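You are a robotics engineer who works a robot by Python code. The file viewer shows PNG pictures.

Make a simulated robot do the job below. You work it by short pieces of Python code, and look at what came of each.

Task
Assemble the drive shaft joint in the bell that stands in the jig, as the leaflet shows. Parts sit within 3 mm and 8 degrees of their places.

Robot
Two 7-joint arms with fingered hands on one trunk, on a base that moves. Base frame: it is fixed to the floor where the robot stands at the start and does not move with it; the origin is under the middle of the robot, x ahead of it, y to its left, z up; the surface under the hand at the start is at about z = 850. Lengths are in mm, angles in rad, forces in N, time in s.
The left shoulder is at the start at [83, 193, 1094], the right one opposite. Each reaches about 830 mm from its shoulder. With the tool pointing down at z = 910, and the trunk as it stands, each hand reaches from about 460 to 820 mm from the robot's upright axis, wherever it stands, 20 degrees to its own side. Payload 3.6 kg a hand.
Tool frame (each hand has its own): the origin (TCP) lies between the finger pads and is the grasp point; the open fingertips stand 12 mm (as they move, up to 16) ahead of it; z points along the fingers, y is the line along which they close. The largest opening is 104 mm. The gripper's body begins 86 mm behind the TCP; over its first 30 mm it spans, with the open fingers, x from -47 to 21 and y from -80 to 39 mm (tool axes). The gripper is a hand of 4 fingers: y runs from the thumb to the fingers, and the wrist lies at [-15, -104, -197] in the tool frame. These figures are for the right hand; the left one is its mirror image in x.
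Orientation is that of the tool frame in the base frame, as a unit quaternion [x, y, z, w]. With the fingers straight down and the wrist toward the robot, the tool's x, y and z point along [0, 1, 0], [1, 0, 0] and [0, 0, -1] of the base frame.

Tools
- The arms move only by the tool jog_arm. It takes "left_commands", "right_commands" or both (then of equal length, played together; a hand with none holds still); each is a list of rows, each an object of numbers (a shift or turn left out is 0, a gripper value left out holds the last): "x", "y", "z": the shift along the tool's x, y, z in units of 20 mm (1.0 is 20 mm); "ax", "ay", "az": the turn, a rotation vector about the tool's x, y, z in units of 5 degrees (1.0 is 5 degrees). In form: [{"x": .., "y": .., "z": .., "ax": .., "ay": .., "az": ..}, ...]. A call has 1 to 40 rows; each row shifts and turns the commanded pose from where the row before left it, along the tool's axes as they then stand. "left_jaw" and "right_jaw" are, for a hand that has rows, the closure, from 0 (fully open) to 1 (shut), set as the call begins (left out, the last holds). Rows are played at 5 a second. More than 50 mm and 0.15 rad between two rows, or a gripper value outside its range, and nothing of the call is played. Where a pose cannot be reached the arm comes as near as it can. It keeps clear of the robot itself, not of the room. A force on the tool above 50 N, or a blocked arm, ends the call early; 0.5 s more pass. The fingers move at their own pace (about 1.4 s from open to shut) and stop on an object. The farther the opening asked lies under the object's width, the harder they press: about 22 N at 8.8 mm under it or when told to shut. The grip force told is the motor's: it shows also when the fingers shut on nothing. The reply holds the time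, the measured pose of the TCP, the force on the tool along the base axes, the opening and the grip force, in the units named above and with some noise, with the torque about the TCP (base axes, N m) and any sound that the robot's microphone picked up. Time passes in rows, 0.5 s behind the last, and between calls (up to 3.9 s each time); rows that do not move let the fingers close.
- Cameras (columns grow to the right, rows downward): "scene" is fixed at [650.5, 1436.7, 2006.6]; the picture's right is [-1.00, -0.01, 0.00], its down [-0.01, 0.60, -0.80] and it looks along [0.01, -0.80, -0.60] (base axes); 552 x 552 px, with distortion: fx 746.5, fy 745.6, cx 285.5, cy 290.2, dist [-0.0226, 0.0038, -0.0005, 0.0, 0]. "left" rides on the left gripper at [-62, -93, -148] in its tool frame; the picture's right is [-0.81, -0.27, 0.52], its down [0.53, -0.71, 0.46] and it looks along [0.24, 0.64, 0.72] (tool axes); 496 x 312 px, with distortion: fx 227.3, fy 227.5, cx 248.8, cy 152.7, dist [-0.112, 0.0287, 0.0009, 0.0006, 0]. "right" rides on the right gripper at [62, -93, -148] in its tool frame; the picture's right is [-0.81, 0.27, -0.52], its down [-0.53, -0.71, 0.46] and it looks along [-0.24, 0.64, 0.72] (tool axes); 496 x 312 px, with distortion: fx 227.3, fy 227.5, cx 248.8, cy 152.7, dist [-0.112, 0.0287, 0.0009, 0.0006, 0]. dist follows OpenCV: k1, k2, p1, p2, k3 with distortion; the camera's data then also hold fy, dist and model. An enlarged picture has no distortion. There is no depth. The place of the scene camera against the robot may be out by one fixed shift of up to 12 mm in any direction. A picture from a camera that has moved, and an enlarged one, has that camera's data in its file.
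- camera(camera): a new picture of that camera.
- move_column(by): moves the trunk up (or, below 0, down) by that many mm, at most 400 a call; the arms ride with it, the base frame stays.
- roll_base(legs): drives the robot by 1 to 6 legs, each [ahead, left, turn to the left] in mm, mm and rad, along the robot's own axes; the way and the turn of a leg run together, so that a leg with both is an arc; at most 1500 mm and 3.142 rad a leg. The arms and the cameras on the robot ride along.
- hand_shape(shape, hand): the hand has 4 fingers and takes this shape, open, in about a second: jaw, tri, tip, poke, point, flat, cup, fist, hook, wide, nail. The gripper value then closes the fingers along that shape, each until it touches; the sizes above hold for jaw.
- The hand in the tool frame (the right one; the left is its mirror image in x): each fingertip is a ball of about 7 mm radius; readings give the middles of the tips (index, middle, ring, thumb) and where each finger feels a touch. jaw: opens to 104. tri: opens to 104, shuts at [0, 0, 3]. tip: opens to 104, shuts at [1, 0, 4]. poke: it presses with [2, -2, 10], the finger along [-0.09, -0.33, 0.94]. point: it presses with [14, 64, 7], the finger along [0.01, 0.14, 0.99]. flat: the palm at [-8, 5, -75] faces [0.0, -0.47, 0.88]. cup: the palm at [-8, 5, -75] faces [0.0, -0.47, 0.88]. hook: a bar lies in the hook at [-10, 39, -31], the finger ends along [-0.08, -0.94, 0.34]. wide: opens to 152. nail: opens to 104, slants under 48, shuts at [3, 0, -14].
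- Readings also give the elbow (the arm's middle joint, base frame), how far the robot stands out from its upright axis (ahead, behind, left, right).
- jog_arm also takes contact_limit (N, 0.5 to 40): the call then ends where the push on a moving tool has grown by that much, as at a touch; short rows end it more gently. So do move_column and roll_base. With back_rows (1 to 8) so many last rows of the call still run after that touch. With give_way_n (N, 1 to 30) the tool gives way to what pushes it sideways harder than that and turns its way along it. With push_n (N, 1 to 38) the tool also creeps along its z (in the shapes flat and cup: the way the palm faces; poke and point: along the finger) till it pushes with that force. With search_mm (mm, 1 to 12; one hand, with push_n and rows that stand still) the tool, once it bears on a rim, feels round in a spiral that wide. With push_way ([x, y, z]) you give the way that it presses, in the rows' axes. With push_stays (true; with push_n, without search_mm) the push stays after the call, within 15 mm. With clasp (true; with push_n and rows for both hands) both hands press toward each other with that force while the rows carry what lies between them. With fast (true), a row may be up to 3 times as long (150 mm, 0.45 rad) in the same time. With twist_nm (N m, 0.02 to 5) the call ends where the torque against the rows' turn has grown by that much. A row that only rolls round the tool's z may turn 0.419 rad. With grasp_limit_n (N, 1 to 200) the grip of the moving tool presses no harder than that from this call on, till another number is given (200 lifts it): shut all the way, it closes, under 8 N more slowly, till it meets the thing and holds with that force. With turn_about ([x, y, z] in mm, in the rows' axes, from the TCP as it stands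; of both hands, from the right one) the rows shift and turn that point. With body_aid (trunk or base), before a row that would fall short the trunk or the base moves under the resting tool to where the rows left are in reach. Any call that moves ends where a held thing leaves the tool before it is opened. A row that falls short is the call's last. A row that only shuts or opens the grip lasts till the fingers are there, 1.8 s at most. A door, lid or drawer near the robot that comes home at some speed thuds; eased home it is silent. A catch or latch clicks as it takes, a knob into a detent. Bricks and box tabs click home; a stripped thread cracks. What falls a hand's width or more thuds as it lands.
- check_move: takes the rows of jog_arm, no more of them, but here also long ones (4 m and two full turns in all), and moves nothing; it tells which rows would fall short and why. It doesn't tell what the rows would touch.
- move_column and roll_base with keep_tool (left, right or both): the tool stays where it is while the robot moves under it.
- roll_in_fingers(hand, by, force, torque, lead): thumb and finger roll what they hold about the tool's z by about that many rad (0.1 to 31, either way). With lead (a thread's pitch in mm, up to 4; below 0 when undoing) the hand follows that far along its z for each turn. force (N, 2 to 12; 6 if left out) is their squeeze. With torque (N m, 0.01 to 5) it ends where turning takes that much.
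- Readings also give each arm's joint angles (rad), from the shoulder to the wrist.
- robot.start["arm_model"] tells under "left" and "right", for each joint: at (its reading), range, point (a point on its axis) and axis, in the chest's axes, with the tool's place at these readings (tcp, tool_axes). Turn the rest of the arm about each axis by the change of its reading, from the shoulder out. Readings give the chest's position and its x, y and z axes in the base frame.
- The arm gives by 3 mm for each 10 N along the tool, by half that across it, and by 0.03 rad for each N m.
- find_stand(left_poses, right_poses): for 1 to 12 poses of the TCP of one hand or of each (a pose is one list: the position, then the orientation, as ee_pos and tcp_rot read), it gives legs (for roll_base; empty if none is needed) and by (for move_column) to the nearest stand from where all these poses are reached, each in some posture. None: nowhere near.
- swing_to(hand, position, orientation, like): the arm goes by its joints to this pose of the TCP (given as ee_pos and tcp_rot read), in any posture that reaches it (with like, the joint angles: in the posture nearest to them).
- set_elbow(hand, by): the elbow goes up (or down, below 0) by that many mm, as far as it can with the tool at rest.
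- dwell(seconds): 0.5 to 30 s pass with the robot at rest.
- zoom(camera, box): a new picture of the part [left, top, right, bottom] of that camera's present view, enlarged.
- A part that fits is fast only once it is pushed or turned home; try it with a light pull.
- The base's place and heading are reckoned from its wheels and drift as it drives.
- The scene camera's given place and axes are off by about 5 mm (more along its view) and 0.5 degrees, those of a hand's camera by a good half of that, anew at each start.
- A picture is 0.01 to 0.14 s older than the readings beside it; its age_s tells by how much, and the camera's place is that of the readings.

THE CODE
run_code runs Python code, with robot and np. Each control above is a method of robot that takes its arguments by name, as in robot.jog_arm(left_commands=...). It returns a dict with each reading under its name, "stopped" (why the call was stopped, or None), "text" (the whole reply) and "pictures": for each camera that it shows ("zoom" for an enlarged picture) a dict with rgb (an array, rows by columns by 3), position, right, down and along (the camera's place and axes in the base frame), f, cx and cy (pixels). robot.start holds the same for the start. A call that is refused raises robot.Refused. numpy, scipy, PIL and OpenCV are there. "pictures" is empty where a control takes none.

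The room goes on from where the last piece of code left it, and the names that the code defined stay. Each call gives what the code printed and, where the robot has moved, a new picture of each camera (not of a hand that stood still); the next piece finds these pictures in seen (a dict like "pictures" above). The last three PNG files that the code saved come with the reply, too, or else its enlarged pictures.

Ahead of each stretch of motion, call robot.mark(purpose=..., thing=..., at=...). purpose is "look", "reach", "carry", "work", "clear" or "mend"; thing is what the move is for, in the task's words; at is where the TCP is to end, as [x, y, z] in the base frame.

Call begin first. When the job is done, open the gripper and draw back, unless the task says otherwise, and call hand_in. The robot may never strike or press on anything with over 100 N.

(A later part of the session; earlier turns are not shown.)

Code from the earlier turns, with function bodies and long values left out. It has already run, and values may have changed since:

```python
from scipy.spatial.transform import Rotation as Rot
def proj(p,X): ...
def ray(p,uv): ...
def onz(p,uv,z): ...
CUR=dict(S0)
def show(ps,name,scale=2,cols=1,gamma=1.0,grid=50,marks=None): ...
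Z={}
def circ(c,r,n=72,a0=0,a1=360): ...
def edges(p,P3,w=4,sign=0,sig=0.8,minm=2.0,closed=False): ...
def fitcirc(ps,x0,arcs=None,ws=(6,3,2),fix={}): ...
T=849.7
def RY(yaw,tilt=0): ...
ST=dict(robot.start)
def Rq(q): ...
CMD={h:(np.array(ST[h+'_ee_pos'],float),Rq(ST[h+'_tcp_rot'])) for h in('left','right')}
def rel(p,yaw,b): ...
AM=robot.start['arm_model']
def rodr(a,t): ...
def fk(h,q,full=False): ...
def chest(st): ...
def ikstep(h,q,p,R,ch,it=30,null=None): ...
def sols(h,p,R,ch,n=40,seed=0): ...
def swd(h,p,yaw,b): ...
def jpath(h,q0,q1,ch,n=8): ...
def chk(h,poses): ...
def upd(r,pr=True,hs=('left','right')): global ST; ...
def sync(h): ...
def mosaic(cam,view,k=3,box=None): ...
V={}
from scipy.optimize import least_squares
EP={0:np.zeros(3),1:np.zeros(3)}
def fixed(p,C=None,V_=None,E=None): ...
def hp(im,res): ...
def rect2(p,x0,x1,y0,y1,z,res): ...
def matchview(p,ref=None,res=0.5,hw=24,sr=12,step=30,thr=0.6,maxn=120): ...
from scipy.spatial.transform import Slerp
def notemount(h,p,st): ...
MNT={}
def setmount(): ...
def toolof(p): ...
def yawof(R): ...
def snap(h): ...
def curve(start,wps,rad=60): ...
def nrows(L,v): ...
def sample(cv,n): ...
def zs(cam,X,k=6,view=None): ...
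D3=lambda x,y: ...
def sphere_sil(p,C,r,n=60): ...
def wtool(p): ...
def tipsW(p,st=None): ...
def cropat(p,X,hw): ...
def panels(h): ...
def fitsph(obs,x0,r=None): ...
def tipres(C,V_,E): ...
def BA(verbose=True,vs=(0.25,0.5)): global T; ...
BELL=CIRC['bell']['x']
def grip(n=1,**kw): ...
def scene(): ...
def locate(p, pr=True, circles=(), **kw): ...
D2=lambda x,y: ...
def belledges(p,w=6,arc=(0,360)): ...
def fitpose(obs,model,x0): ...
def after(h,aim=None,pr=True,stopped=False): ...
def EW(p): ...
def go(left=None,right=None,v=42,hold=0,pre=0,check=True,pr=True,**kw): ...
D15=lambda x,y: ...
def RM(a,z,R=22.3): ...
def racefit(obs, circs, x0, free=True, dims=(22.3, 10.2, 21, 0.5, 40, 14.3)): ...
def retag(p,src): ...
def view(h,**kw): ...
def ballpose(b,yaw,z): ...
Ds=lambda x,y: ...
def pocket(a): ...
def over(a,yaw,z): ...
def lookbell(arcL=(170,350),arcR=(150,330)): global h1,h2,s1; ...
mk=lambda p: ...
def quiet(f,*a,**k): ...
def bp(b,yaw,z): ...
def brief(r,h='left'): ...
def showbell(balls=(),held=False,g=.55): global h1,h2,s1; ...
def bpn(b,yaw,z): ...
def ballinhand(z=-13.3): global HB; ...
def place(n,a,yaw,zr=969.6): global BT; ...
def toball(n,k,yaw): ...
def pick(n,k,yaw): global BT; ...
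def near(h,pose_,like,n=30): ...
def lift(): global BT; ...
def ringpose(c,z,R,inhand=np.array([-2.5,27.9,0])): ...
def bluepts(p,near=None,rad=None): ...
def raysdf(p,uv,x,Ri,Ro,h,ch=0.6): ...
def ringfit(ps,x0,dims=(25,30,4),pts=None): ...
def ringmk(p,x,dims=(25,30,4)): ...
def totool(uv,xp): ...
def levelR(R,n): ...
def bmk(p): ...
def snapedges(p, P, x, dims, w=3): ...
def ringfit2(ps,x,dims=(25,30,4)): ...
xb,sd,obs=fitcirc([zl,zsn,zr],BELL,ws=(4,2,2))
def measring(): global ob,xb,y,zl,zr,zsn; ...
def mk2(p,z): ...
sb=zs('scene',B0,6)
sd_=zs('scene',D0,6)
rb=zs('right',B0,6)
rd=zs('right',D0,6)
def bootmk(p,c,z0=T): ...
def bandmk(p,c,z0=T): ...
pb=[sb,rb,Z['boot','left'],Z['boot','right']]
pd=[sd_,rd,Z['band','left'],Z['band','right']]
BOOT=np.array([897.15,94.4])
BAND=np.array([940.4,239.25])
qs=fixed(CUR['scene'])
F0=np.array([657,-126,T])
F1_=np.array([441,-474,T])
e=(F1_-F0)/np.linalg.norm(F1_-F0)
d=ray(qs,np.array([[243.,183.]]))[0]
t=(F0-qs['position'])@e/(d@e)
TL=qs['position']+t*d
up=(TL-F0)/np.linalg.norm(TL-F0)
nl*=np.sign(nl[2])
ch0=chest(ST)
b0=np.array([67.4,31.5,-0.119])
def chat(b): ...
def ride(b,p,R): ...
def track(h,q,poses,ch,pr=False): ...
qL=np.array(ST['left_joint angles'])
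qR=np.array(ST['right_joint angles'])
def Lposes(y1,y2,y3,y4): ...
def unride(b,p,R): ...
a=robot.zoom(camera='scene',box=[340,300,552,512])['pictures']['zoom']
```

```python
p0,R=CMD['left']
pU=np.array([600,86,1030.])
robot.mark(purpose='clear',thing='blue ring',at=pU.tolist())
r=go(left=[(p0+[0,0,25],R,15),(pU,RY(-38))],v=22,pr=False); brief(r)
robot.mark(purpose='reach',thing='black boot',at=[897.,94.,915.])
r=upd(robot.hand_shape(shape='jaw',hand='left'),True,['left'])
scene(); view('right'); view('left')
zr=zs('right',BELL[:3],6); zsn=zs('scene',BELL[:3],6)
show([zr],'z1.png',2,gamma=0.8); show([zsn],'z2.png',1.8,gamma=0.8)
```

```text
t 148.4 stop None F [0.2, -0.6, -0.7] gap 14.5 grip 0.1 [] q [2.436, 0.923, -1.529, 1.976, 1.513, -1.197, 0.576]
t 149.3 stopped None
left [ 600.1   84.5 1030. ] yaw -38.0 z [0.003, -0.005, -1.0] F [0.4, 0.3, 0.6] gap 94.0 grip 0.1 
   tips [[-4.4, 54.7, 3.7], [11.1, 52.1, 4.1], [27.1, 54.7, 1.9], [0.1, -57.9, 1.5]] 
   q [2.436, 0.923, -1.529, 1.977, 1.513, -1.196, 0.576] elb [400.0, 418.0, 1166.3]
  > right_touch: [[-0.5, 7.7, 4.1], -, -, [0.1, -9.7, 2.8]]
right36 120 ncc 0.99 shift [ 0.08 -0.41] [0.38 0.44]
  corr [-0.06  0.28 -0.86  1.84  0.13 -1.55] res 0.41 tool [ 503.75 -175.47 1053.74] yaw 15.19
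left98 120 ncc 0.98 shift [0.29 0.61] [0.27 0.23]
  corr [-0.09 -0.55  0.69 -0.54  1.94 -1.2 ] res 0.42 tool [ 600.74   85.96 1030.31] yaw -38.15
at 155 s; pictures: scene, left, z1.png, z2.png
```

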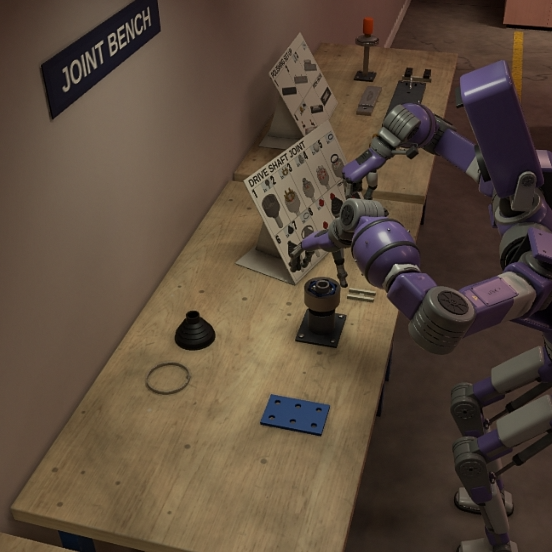

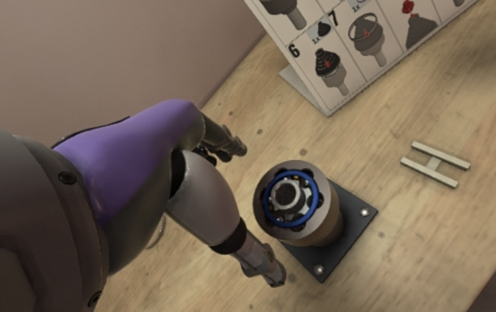

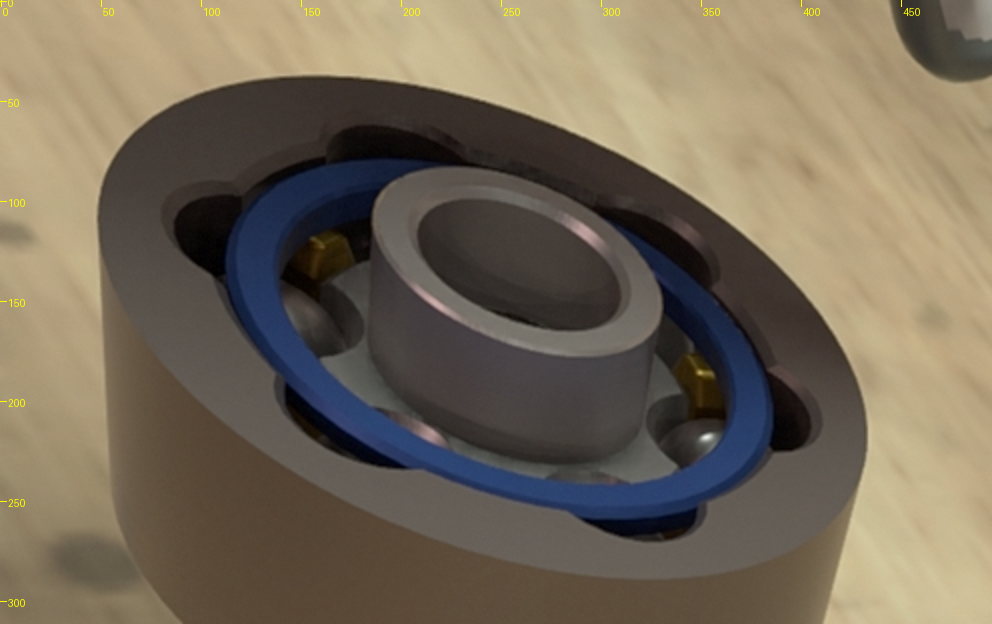

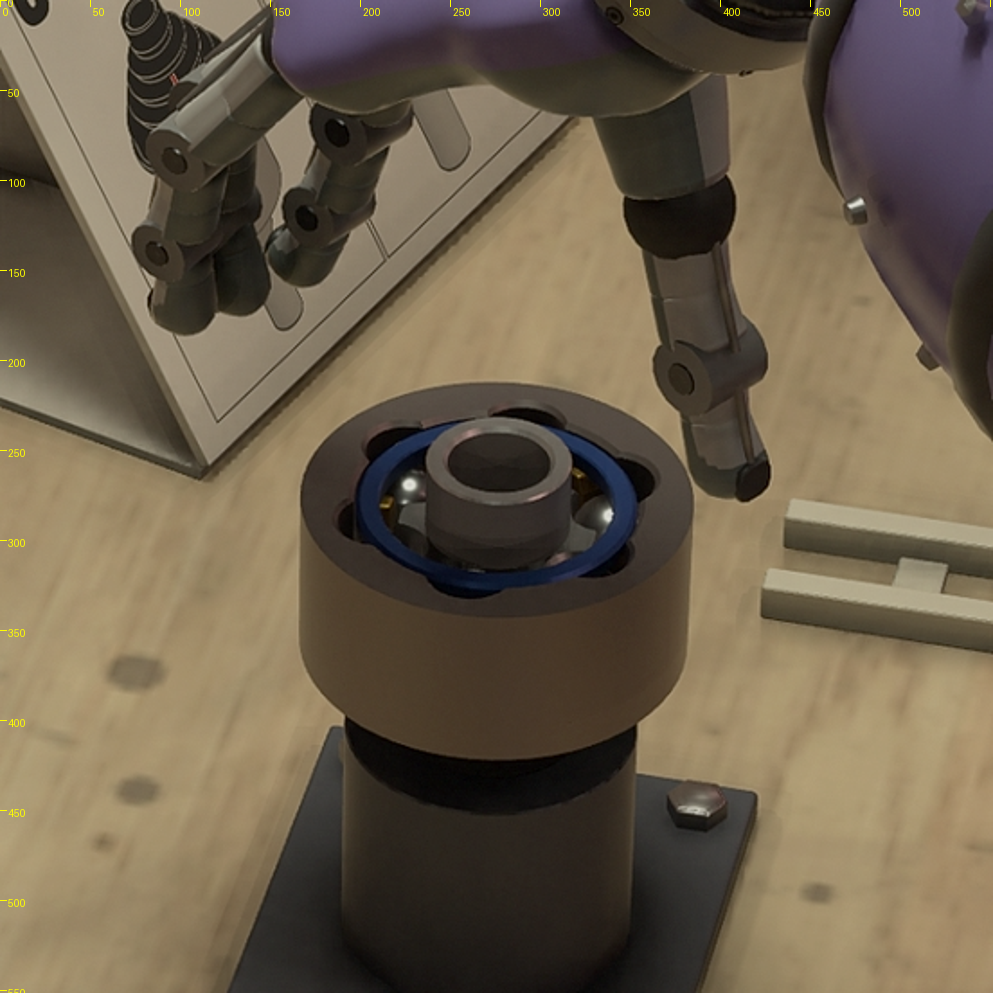

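```python
bN=[b0[0]+95*np.cos(b0[2]),b0[1]+95*np.sin(b0[2]),b0[2]]
track('right',qR,[ride([b0[0]+50*np.cos(b0[2]),b0[1]+50*np.sin(b0[2]),b0[2]],*CMD['right']),CMD['right']],chat(bN),True)
print(chk('right',[unride(bN,*CMD['right'])]))
def camat(h,p,R):
    q=dict(robot.start['pictures'][h]); q['position']=p+R@MNT[h][0]; q['right'],q['down'],q['along']=(R@MNT[h][1]).T; return q
pts_=np.array([[597.5,64.6,965],[597.5,64.6,1060],[560,100,965],[560,100,1000]])
print(proj(camat('right',*CMD['right']),pts_))
print(proj(camat('right',*ride(bN,*CMD['right'])),pts_))
```

```text
[ 553. -181. 1054.] yaw 15 err 0.0000 marg 0.15 [ 2.15  1.06 -0.96  2.36 -1.63  1.6  -2.26] elb [ 357. -462. 1123.]
    [ 504. -175. 1054.] yaw 15 err 0.0000 marg 0.00 [ 2.18  1.13 -0.9   2.51 -1.52  1.63 -2.14] elb [ 338. -470. 1130.]
every row is in reach
[[123.63  46.75]
 [135.46 -21.26]
 [ 80.65  35.65]
 [ 80.25  11.02]]
[[ 46.37  61.49]
 [ 26.99 -29.35]
 [-20.41  46.8 ]
 [-41.21  11.97]]
at 157 s; pictures: scene
```

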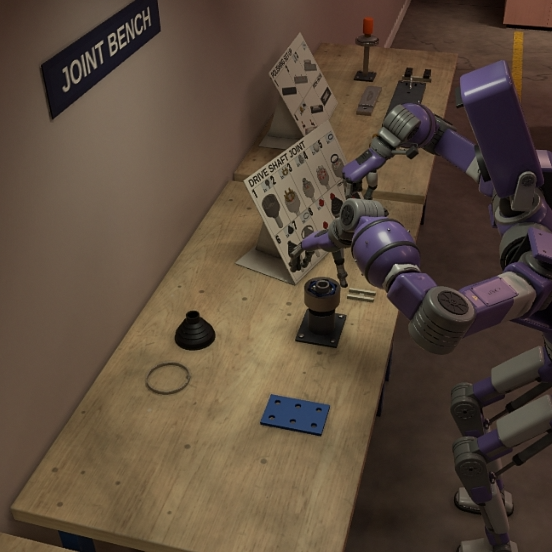

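```python
robot.mark(purpose='reach',thing='black boot',at=[897.,94.,915.])
r=upd(robot.roll_base(legs=[[95,0,0]]))
print(r['robot x, y, heading'], r['chest position'])
EPOCH=2; EP[2]=np.zeros(3)
scene()
for h in ('left','right'):
    p=snap(h); vn=p['view']; V[vn]=mosaic(h,vn,2,(230,60,496,312) if h=='left' else (0,0,260,312)); matchview(V[vn],sr=24,step=24)
```

```text
t 159.2 stopped None
left [ 692.1   75.2 1030.7] yaw -38.0 z [0.0, 0.0, -1.0] F [-0.4, 0.5, -0.1] gap 97.8 grip 0.2 
   tips [[-6.1, 55.1, 4.1], [11.2, 59.3, 3.7], [28.0, 59.8, 0.7], [0.6, -58.6, 2.2]] 
   q [2.438, 0.916, -1.529, 1.97, 1.517, -1.206, 0.572] elb [493.8, 405.1, 1166.5]
right [ 595.8 -184.5 1052.4] yaw 15.1 z [-0.003, -0.0, -1.0] F [0.3, -0.7, 0.5] gap 14.4 grip 7.8 
   tips [[0.6, 13.7, 4.8], [-7.8, -1.6, -59.3], [-25.0, -3.4, -65.2], [0.4, -14.1, 3.6]] 
   q [2.133, 0.997, -1.002, 2.208, -1.703, 1.583, -2.353] elb [374.5, -452.8, 1119.9]
  > right_touch: [[0.1, 7.6, 4.1], -, -, [-0.4, -9.8, 2.8]]
[159.4, 20.0, -0.122] [222.9, 12.1, 1113.7]
left99 120 ncc 0.99 shift [-1.83  1.15] [0.09 0.11]
right37 120 ncc 0.99 shift [-1.47  0.89] [0.1  0.09]
at 163 s; pictures: scene, right, left, 1054_zoom.png, 1055_zoom.png, 1056_zoom.png
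```

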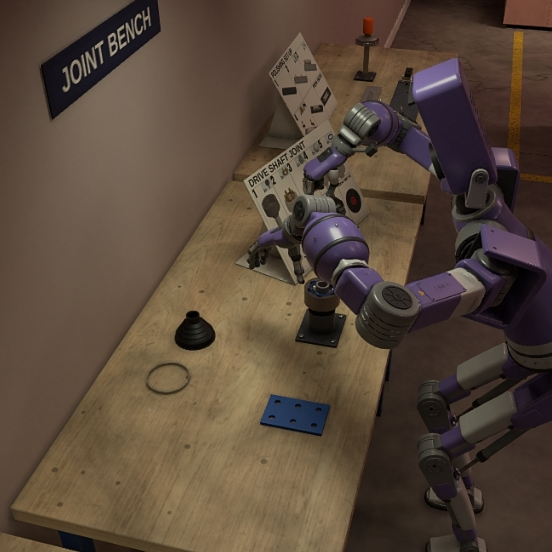

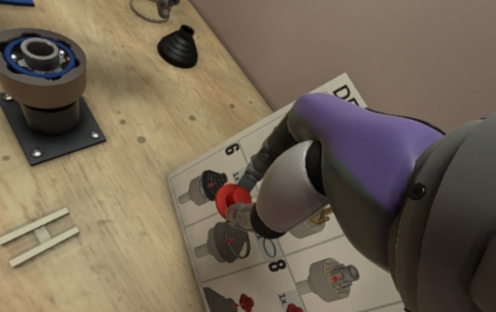

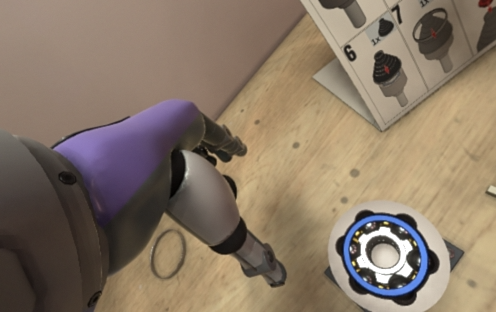

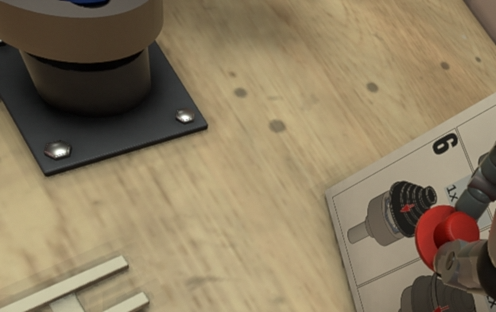

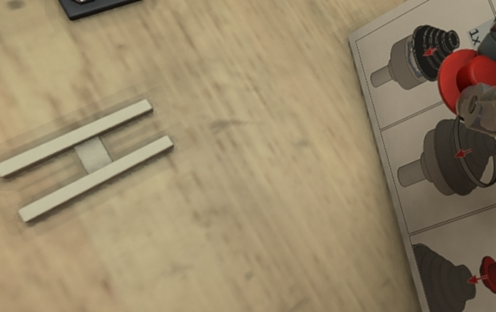

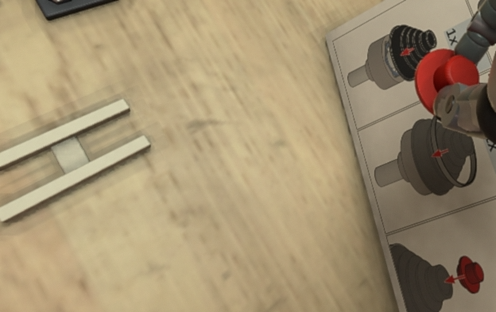

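```python
EP[2]=np.array([1.7,-1.0,0.])
view('right'); view('left')
zt=zs('left',BELL[:3],2.6); show([zt],'z1.png',2,gamma=1.0)
pG=np.array([*BOOT,T+64.5]); RG=RY(-25); pG=pG-RG@np.array([2.3,0.3,0])
W=[(pG+[0,0,75],RG,55),(pG,RG)]
print(pG, chk('left',sample(curve(CMD['left'],W),9)))
```

```text
right38 120 ncc 0.99 shift [ 0.29 -0.08] [0.11 0.1 ]
  corr [ 0.01 -0.15 -0.12 -0.77 -0.62  0.38] res 0.31 tool [ 597.34 -186.9  1053.65] yaw 15.18
left100 120 ncc 0.99 shift [-0.05  0.21] [0.09 0.1 ]
  corr [ 0.56 -0.16  0.13  0.31 -1.15  1.  ] res 0.31 tool [ 694.48   74.44 1030.73] yaw -38.15
[895.91  92.44 915.18] every row is in reach
at 171 s; pictures: scene, z1.png
```

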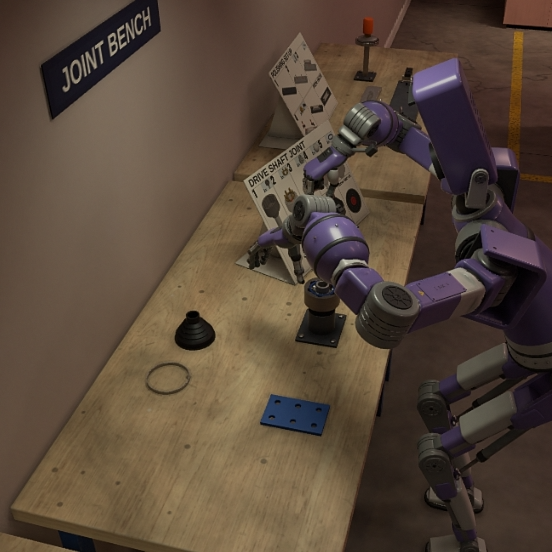

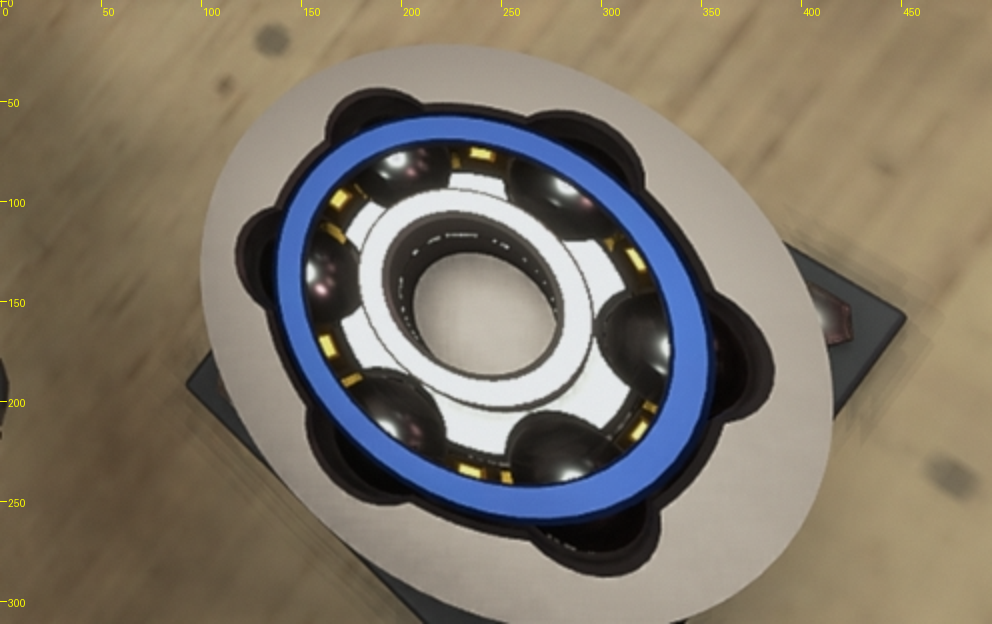

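```python
robot.mark(purpose='reach',thing='black boot',at=pG.round(1).tolist())
r=go(left=W,v=36,hold=2,left_jaw=0.48)
scene(); view('left'); view('right')
c=np.array([*BOOT,T+45])
zl=zs('left',c,2.5); zsn=zs('scene',c,6); zr=zs('right',c,6)
tp,R=CMD['left']; print('boot in tool',R.T@(np.array([*BOOT,T+68])-tp))
show([zl,zr],'z1.png',2,gamma=0.6,marks=[[bootmk(p,BOOT,T+1)] for p in (zl,zr)]); show([zsn],'z2.png',1.8,gamma=0.6)
```

```text
t 174.0 stopped None
left [895.1  95.  916.2] yaw -24.9 z [0.002, 0.001, -1.0] F [-0.6, 0.6, 0.2] gap 54.1 grip 0.0 
   tips [[-5.8, 33.5, 4.5], [11.7, 33.8, 3.8], [27.7, 34.7, -0.5], [-0.3, -35.6, 2.3]] 
   q [2.189, 0.555, -1.592, 1.093, 1.435, -0.963, 0.276] elb [561.1, 302.9, 1106.2]
  > right_touch: [[0.2, 9.3, 3.8], -, -, [0.2, -9.4, 3.4]]
  > left joints allow a turn about the tool's z of: [0.698, -1.396]
   left101 tool by cam [897.46  94.36 915.9 ] yaw -24.99 z [0.0012, 0.0037, -1.0] cmd [895.91  92.44 915.18]
left102 120 ncc 0.99 shift [1.01 1.3 ] [0.22 0.15]
  corr [ 0.93 -0.49 -1.59 -0.49  0.27 -0.41] res 0.33 tool [895.94  93.51 916.73] yaw -24.96
right39 120 ncc 0.99 shift [ 0.23 -0.11] [0.1  0.11]
  corr [-0.07 -0.   -0.09 -0.4  -0.46  0.61] res 0.29 tool [ 597.32 -186.89 1053.56] yaw 15.19
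boot in tool [ 1.32  0.72 -1.95]
at 174 s; pictures: scene, left, z1.png, z2.png
```

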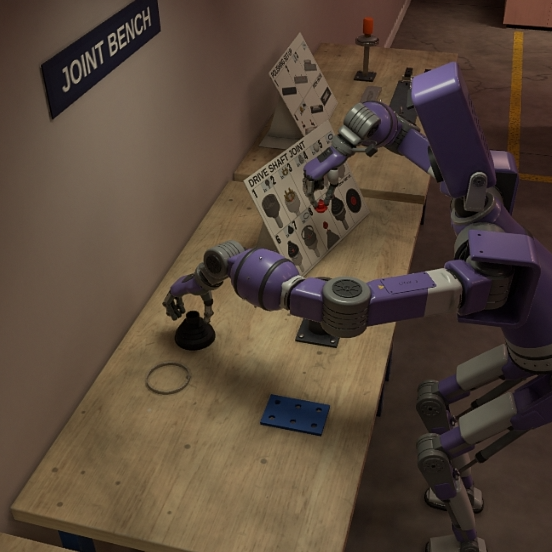

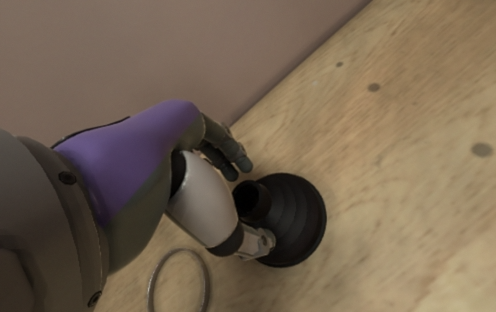

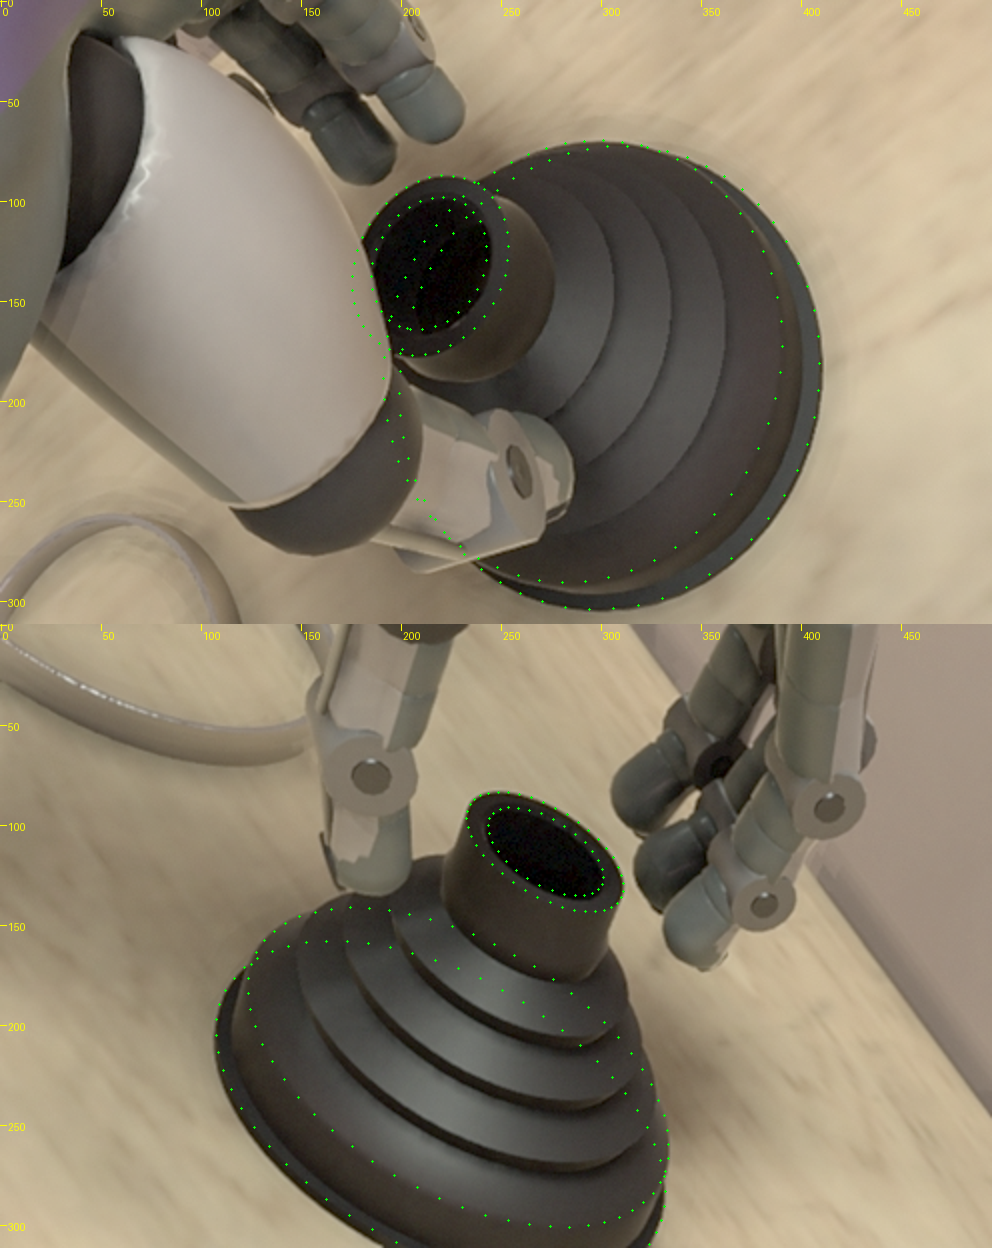

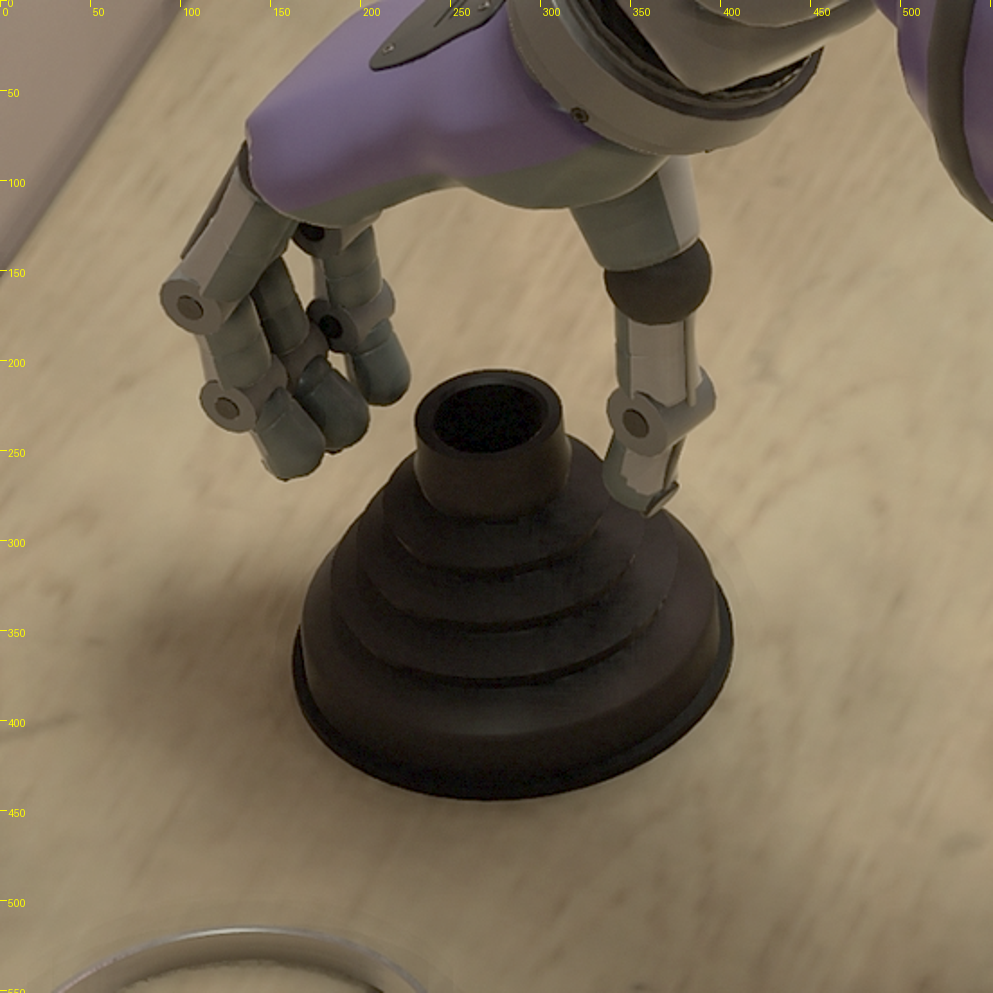

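```python
tp,R=CMD['left']
r=go(left=[(tp+R@np.array([-0.8,0.5,2.2]),R)],v=8,hold=3,left_jaw=1.0,grasp_limit_n=12)
scene(); view('left'); view('right')
zl=zs('left',c,2.5); zsn=zs('scene',c,6); zr=zs('right',c,6)
show([zl,zr],'z1.png',2,gamma=0.6,marks=[[bootmk(p,BOOT,T+1)] for p in (zl,zr)]); show([zsn],'z2.png',1.8,gamma=0.6,marks=[[bootmk(zsn,BOOT,T+1)]])
```

```text
t 175.3 stopped None
left [895.4  92.3 913.8] yaw -24.9 z [0.002, 0.001, -1.0] F [-0.1, -0.3, 0.6] gap 26.6 grip 4.9 
   tips [[-5.9, 18.6, 4.8], [11.3, 20.2, 4.0], [27.7, 17.2, -0.1], [0.2, -24.7, 3.1]] 
   q [2.185, 0.552, -1.592, 1.091, 1.433, -0.96, 0.279] elb [561.5, 301.5, 1108.8]
  > left_touch: [[-4.1, 13.9, 6.9], -, -, [1.2, -17.4, 4.2]]
  > right_touch: [[0.5, 9.2, 4.3], -, -, [1.3, -9.3, 2.7]]
  > left joints allow a turn about the tool's z of: [0.698, -1.396]
   left103 tool by cam [897.53  92.17 915.74] yaw -24.90 z [-0.0009, 0.002, -1.0] cmd [896.06  92.59 914.52]
left104 120 ncc 0.99 shift [ 1.76 -0.25] [0.14 0.2 ]
  corr [ 1.46  0.86 -0.58  0.91 -1.12  1.37] res 0.39 tool [896.14  91.99 915.2 ] yaw -24.96
right40 120 ncc 0.99 shift [0.29 0.01] [0.1 0.1]
  corr [-0.09 -0.07 -0.11 -0.74 -0.28  0.43] res 0.31 tool [ 597.28 -186.9  1053.58] yaw 15.17
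at 175 s; pictures: scene, left, z1.png, z2.png
```

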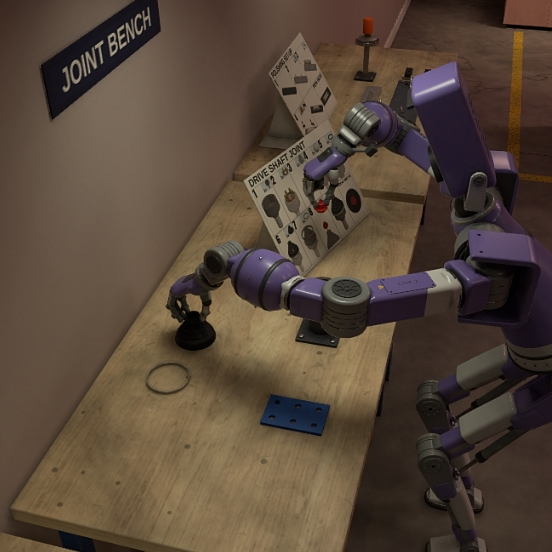

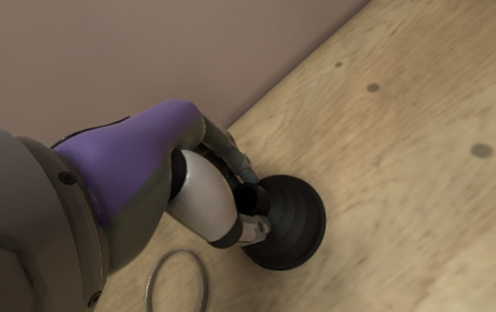

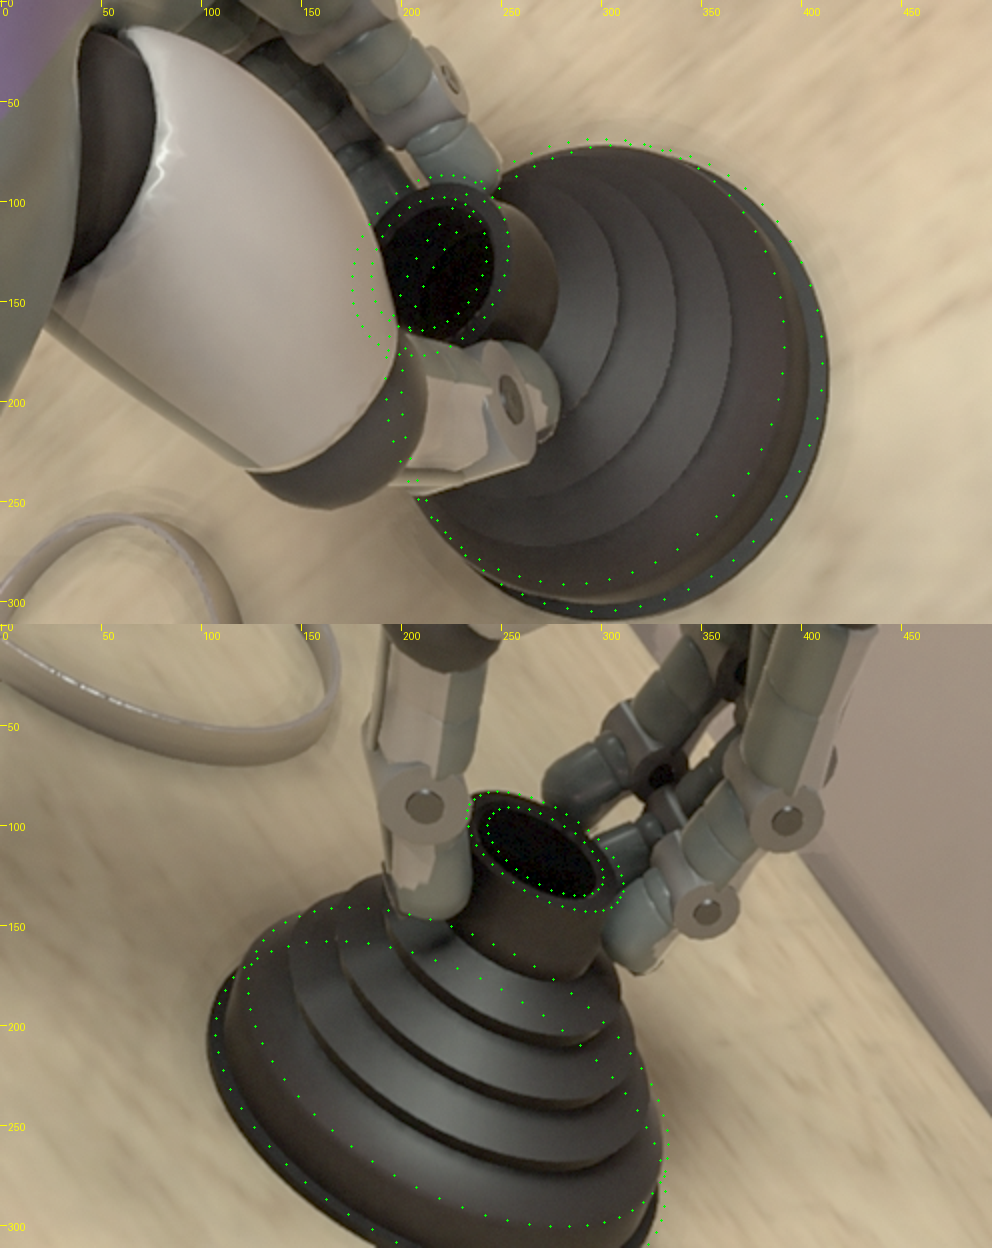

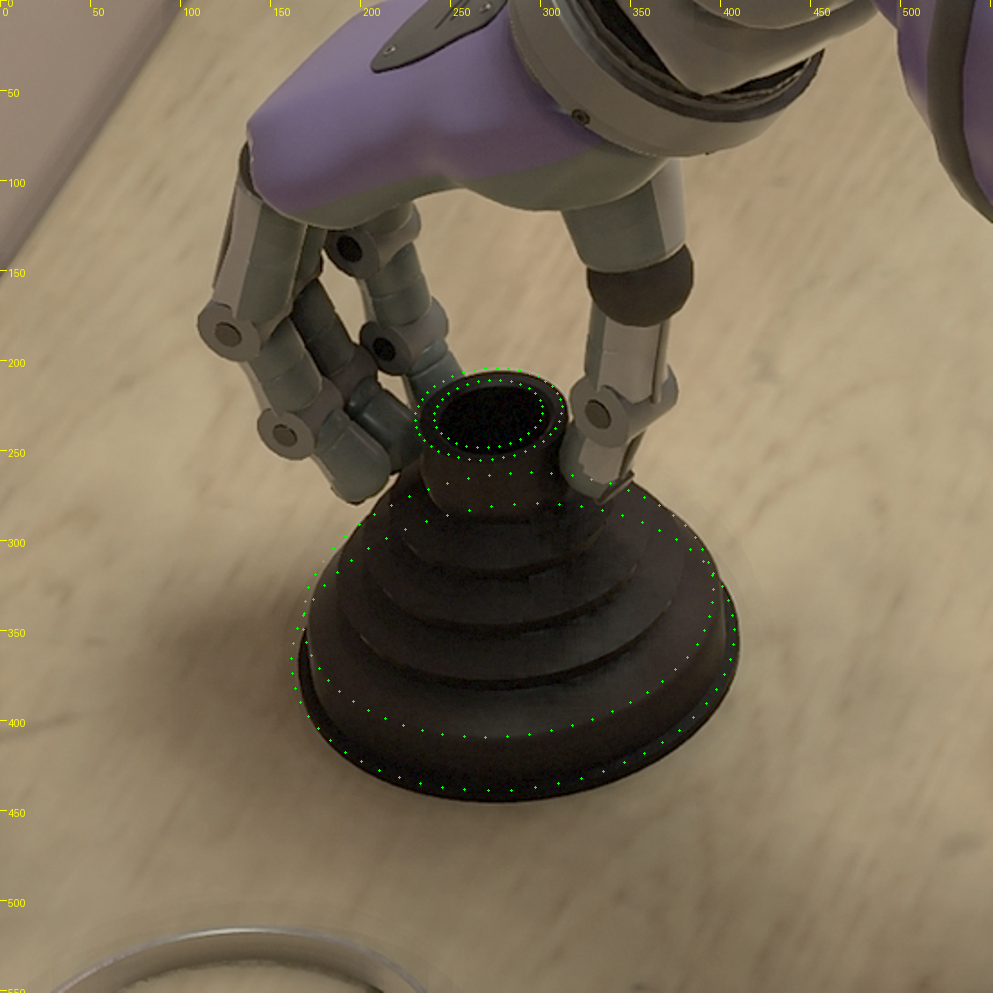

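```python
BC=[(0,48.35,'near',80),(68,15.68,'far',90),(25.7,37.9,'near',60),(35.7,31.3,'near',60),(45.8,24.8,'near',60),(2,48.35,'side',0)]
def RX(x): return Rot.from_euler('xy',x[3:5],degrees=True).as_matrix()
def cres(p,uv,x,z,r_):
    q=fixed(p); R=RX(x); o=R.T@(q['position']-x[:3]); d=ray(q,uv)@R; d/=np.linalg.norm(d,axis=1)[:,None]
    t=(z-o[2])/d[:,2]; X=o+d*t[:,None]; rr=np.hypot(X[:,0],X[:,1]); u=X[:,:2]/rr[:,None]
    dr=(d[:,:2]*u).sum(1); return (rr-r_)*np.abs(d[:,2])/np.hypot(dr,d[:,2])
def circobs(p,x,C,w,minm=2.0):
    R=RX(x); o=R.T@(fixed(p)['position']-x[:3]); m=np.degrees(np.arctan2(o[1],o[0])); out=[]
    for z,r_,kind,hw in C:
        arcs_={'near':[(m-hw,m+hw)],'far':[(m+180-hw,m+180+hw)],'side':[(m+85,m+105),(m-105,m-85)]}[kind]
        for a in arcs_:
            n=max(8,int((a[1]-a[0])*r_/120)); e=edges(p,circ([0,0,z],r_,n,*a)@R.T+x[:3],w,minm=minm)
            if len(e): out.append((p,e,z,r_))
    return out
def posefit(ps,x0,C,ws=(10,6,3,2),minm=1.0):
    x=np.array(x0,float)
    for w in ws:
        ob=sum([circobs(p,x,C,w,minm) for p in ps],[])
        s=least_squares(lambda x:np.concatenate([cres(p,e,x,z,r_) for p,e,z,r_ in ob]),x,loss='cauchy',f_scale=max(0.15,w*0.08)); x=s.x
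    return x,float(np.median(np.abs(s.fun))),ob
def obmk(p,ob): return [np.vstack([e for q,e,_,_ in ob if q is p])]
xb0,m,ob=posefit(pb,[*BOOT,T,0,0],BC); print('bench',xb0,m)
scene(); view('left'); view('right')
zl=zs('left',c,2.3); zsn=zs('scene',c,6); zr=zs('right',c-[0,0,12],6)
x,m,ob=posefit([zl,zsn,zr],[895,95,T,0,0],BC); print(x,m)
tp,R=CMD['left']; BH=(R.T@(x[:3]-tp),R.T@RX(x)[:,2]); print(BH)
show([zl,zr],'z1.png',2,gamma=0.6,marks=[obmk(p,ob) for p in (zl,zr)])
RB=levelR(RY(-42),BH[1])
pH=np.array([BELL[0],BELL[1],992.])-RB@BH[0]
W=[(tp+[-25,0,150],Slerp([0,1],Rot.from_matrix([R,RB]))(0.2).as_matrix(),90),(pH+[0,0,16],RB,16),(pH,RB)]
cv=curve(CMD['left'],W); ps=sample(cv,nrows(cv[0][-1],30))
for pp,RR in ps:
    cc=pp+RR@BH[0]; print(cc.round(0),'d',np.hypot(*(cc[:2]-BELL[:2])).round(0))
print(chk('left',ps+[(pH-[0,0,32],RB)]))
```

```text
bench [897.18  94.27 850.59  -0.05  -0.  ] 0.12654728439990356
left105 120 ncc 0.99 shift [ 1.76 -0.25] [0.14 0.2 ]
  corr [ 1.45  0.82 -0.62  0.8  -1.16  1.53] res 0.38 tool [896.14  91.99 915.24] yaw -24.96
right41 120 ncc 0.99 shift [0.29 0.01] [0.1 0.1]
  corr [-0.09  0.01 -0.05 -0.58 -0.33  0.55] res 0.27 tool [ 597.29 -186.93 1053.5 ] yaw 15.17
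[895.76  95.37 850.7    0.18   0.2 ] 0.0932587421379483
(array([ 2.7 , -1.72, 64.55]), array([ 0.,  0., -1.]))
[895.  95. 858.] d 299.0
[891.  95. 880.] d 295.0
[886.  95. 909.] d 290.0
[879.  95. 937.] d 283.0
[866.  94. 963.] d 270.0
[846.  92. 984.] d 250.0
[820.  90. 997.] d 224.0
[ 791.   86. 1002.] d 195.0
[ 762.   83. 1004.] d 166.0
[ 733.   80. 1004.] d 136.0
[ 704.   77. 1005.] d 107.0
[ 675.   73. 1006.] d 78.0
[ 646.   70. 1007.] d 49.0
[ 617.   67. 1007.] d 19.0
[598.  65. 999.] d 1.0
[597.  65. 992.] d 0.0
every row is in reach
at 175 s; pictures: scene, z1.png
```

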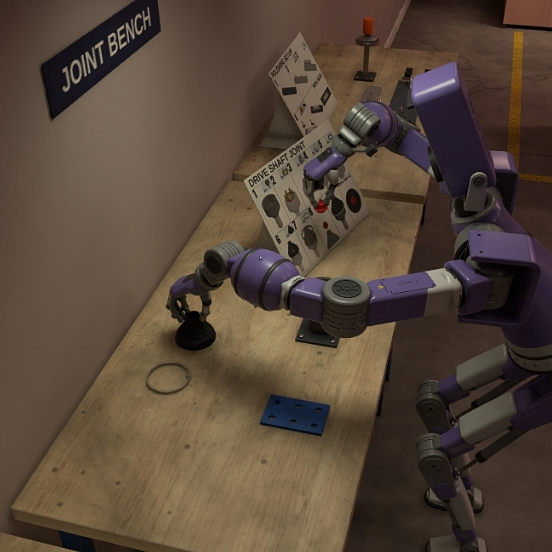

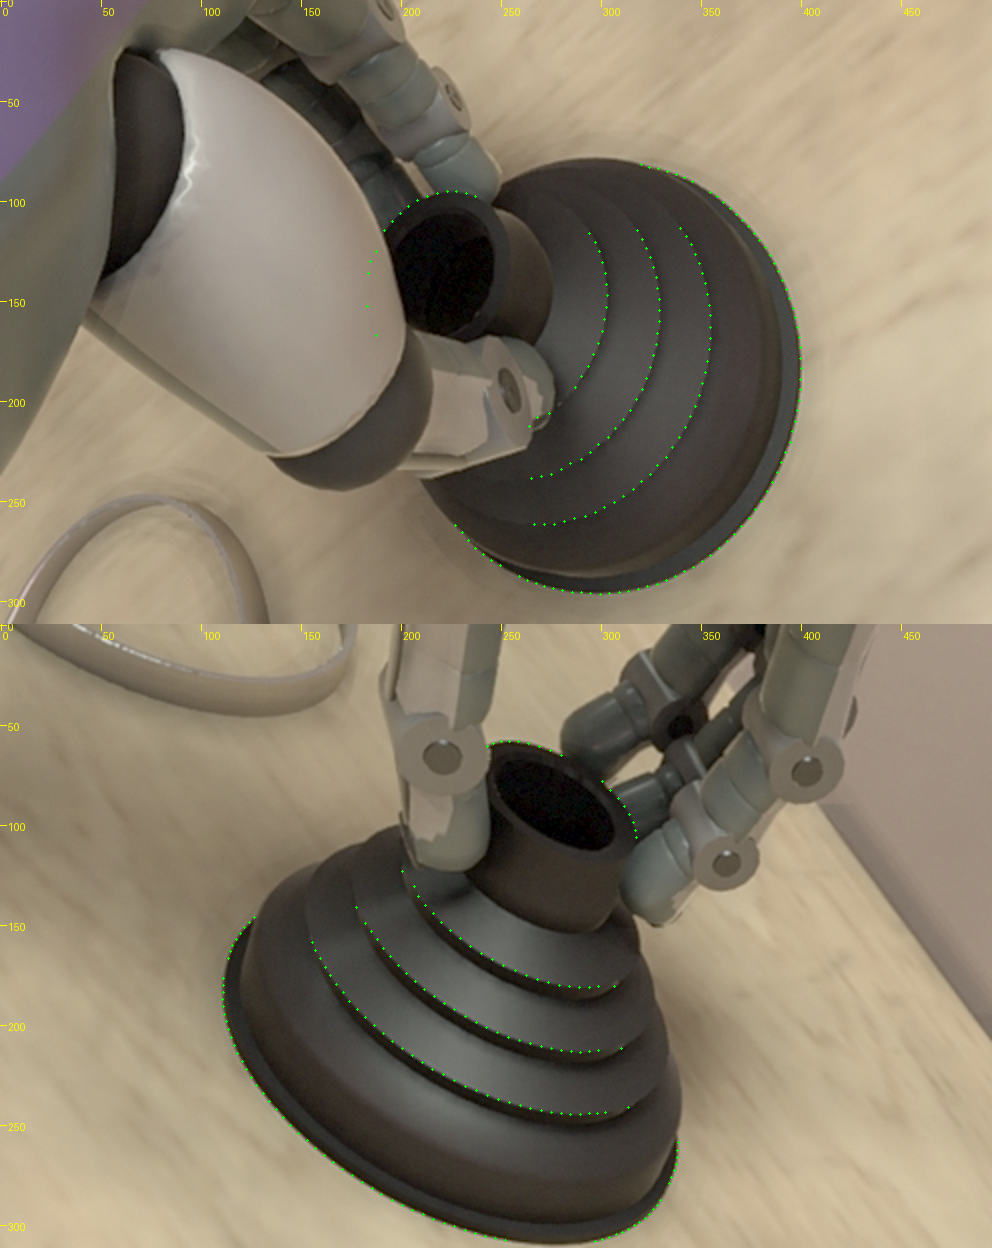

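```python
r=upd(robot.jog_arm(left_commands=[{}],left_jaw=1.0,grasp_limit_n=12),False); brief(r); print(r['left_fingertips'])
assert r['left_grasp_force']>9
robot.mark(purpose='carry',thing='black boot',at=(pH-[0,0,30]).round(1).tolist())
r=go(left=W,v=30,hold=2)
def measboot(c0=None):
    global zl,zsn,zr,x,ob,xb
    scene(); view('left'); view('right')
    tp,R=CMD['left']; c=tp+R@BH[0] if c0 is None else np.array(c0,float); n=R@BH[1]
    zl=zs('left',c+[0,0,20],2.1); zsn=zs('scene',c+[0,0,10],6); zr=zs('right',c+[0,0,10],3)
    x,m,ob=posefit([zl,zsn,zr],[*c,0,0] if c0 is not None else [*c,-np.degrees(n[1]),np.degrees(n[0])],BC); print('boot',x,m,'pred',c)
    print('off',x[:2]-BELL[:2],'in tool',R.T@(x[:3]-tp),R.T@RX(x)[:,2])
    show([zl,zr],'z1.png',2,gamma=0.6,marks=[obmk(p,ob)+bmk(p) for p in (zl,zr)]); show([zsn],'z2.png',1.8,gamma=0.6,marks=[obmk(zsn,ob)+bmk(zsn)])
def bmk(p): return [(proj(fixed(p),circ(BELL[:3],BELL[3],50)),(255,0,0))]
measboot()
```

```text
t 176.0 stop None F [0.0, -0.6, 0.3] gap 26.6 grip 9.2 ['left_touch: [[-4.3, 13.3, 3.1], [7.5, 18.3, 10.9], -, [0.8, -16.9, 3.0]]'] q [2.185, 0.553, -1.592, 1.093, 1.431, -0.96, 0.279]
[[-5.9, 17.1, 3.6], [11.5, 20.6, 3.9], [28.1, 13.9, -0.2], [-0.3, -22.0, 2.4]]
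t 179.8 stopped None
left [ 594.2   61.7 1053.2] yaw -42.0 z [0.0, 0.0, -1.0] F [0.8, -0.5, -0.9] gap 24.3 grip 8.0 
   tips [[-5.9, 17.1, 3.6], [10.9, 19.1, 4.0], [26.9, 12.0, 0.1], [-0.6, -21.7, 2.6]] 
   q [2.555, 0.976, -1.435, 2.262, 1.62, -1.295, 0.759] elb [473.1, 416.5, 1174.8]
  > left_touch: [[-3.1, 13.1, 4.4], [8.4, 16.4, 8.1], -, [0.6, -17.3, 3.2]]
  > right_touch: [[1.3, 8.8, 4.2], -, -, [2.4, -9.3, 3.5]]
  > left joints allow a turn about the tool's z of: [3.491, -2.443]
   left106 tool by cam [ 597.8    60.48 1054.22] yaw -42.11 z [0.0009, -0.001, -1.0] cmd [ 596.7    61.53 1056.55]
left107 120 ncc 0.98 shift [ 1.46 -0.95] [0.44 0.46]
  corr [ 1.67  1.21  0.03  0.24 -0.48 -0.29] res 0.5 tool [ 596.44   60.81 1052.83] yaw -42.09
right42 120 ncc 0.99 shift [0.34 0.04] [0.09 0.1 ]
  corr [-0.06  0.03 -0.13 -0.54 -0.38  0.37] res 0.3 tool [ 597.35 -186.88 1053.57] yaw 15.18
boot [593.41  62.67 988.38  -2.09   3.74] 0.10010142311975473 pred [597.07  63.89 988.28]
off [-4.07 -1.94] in tool [-0.65 -3.61 64.45] [ 0.07  0.03 -1.  ]
at 180 s; pictures: scene, left, z1.png, z2.png
```

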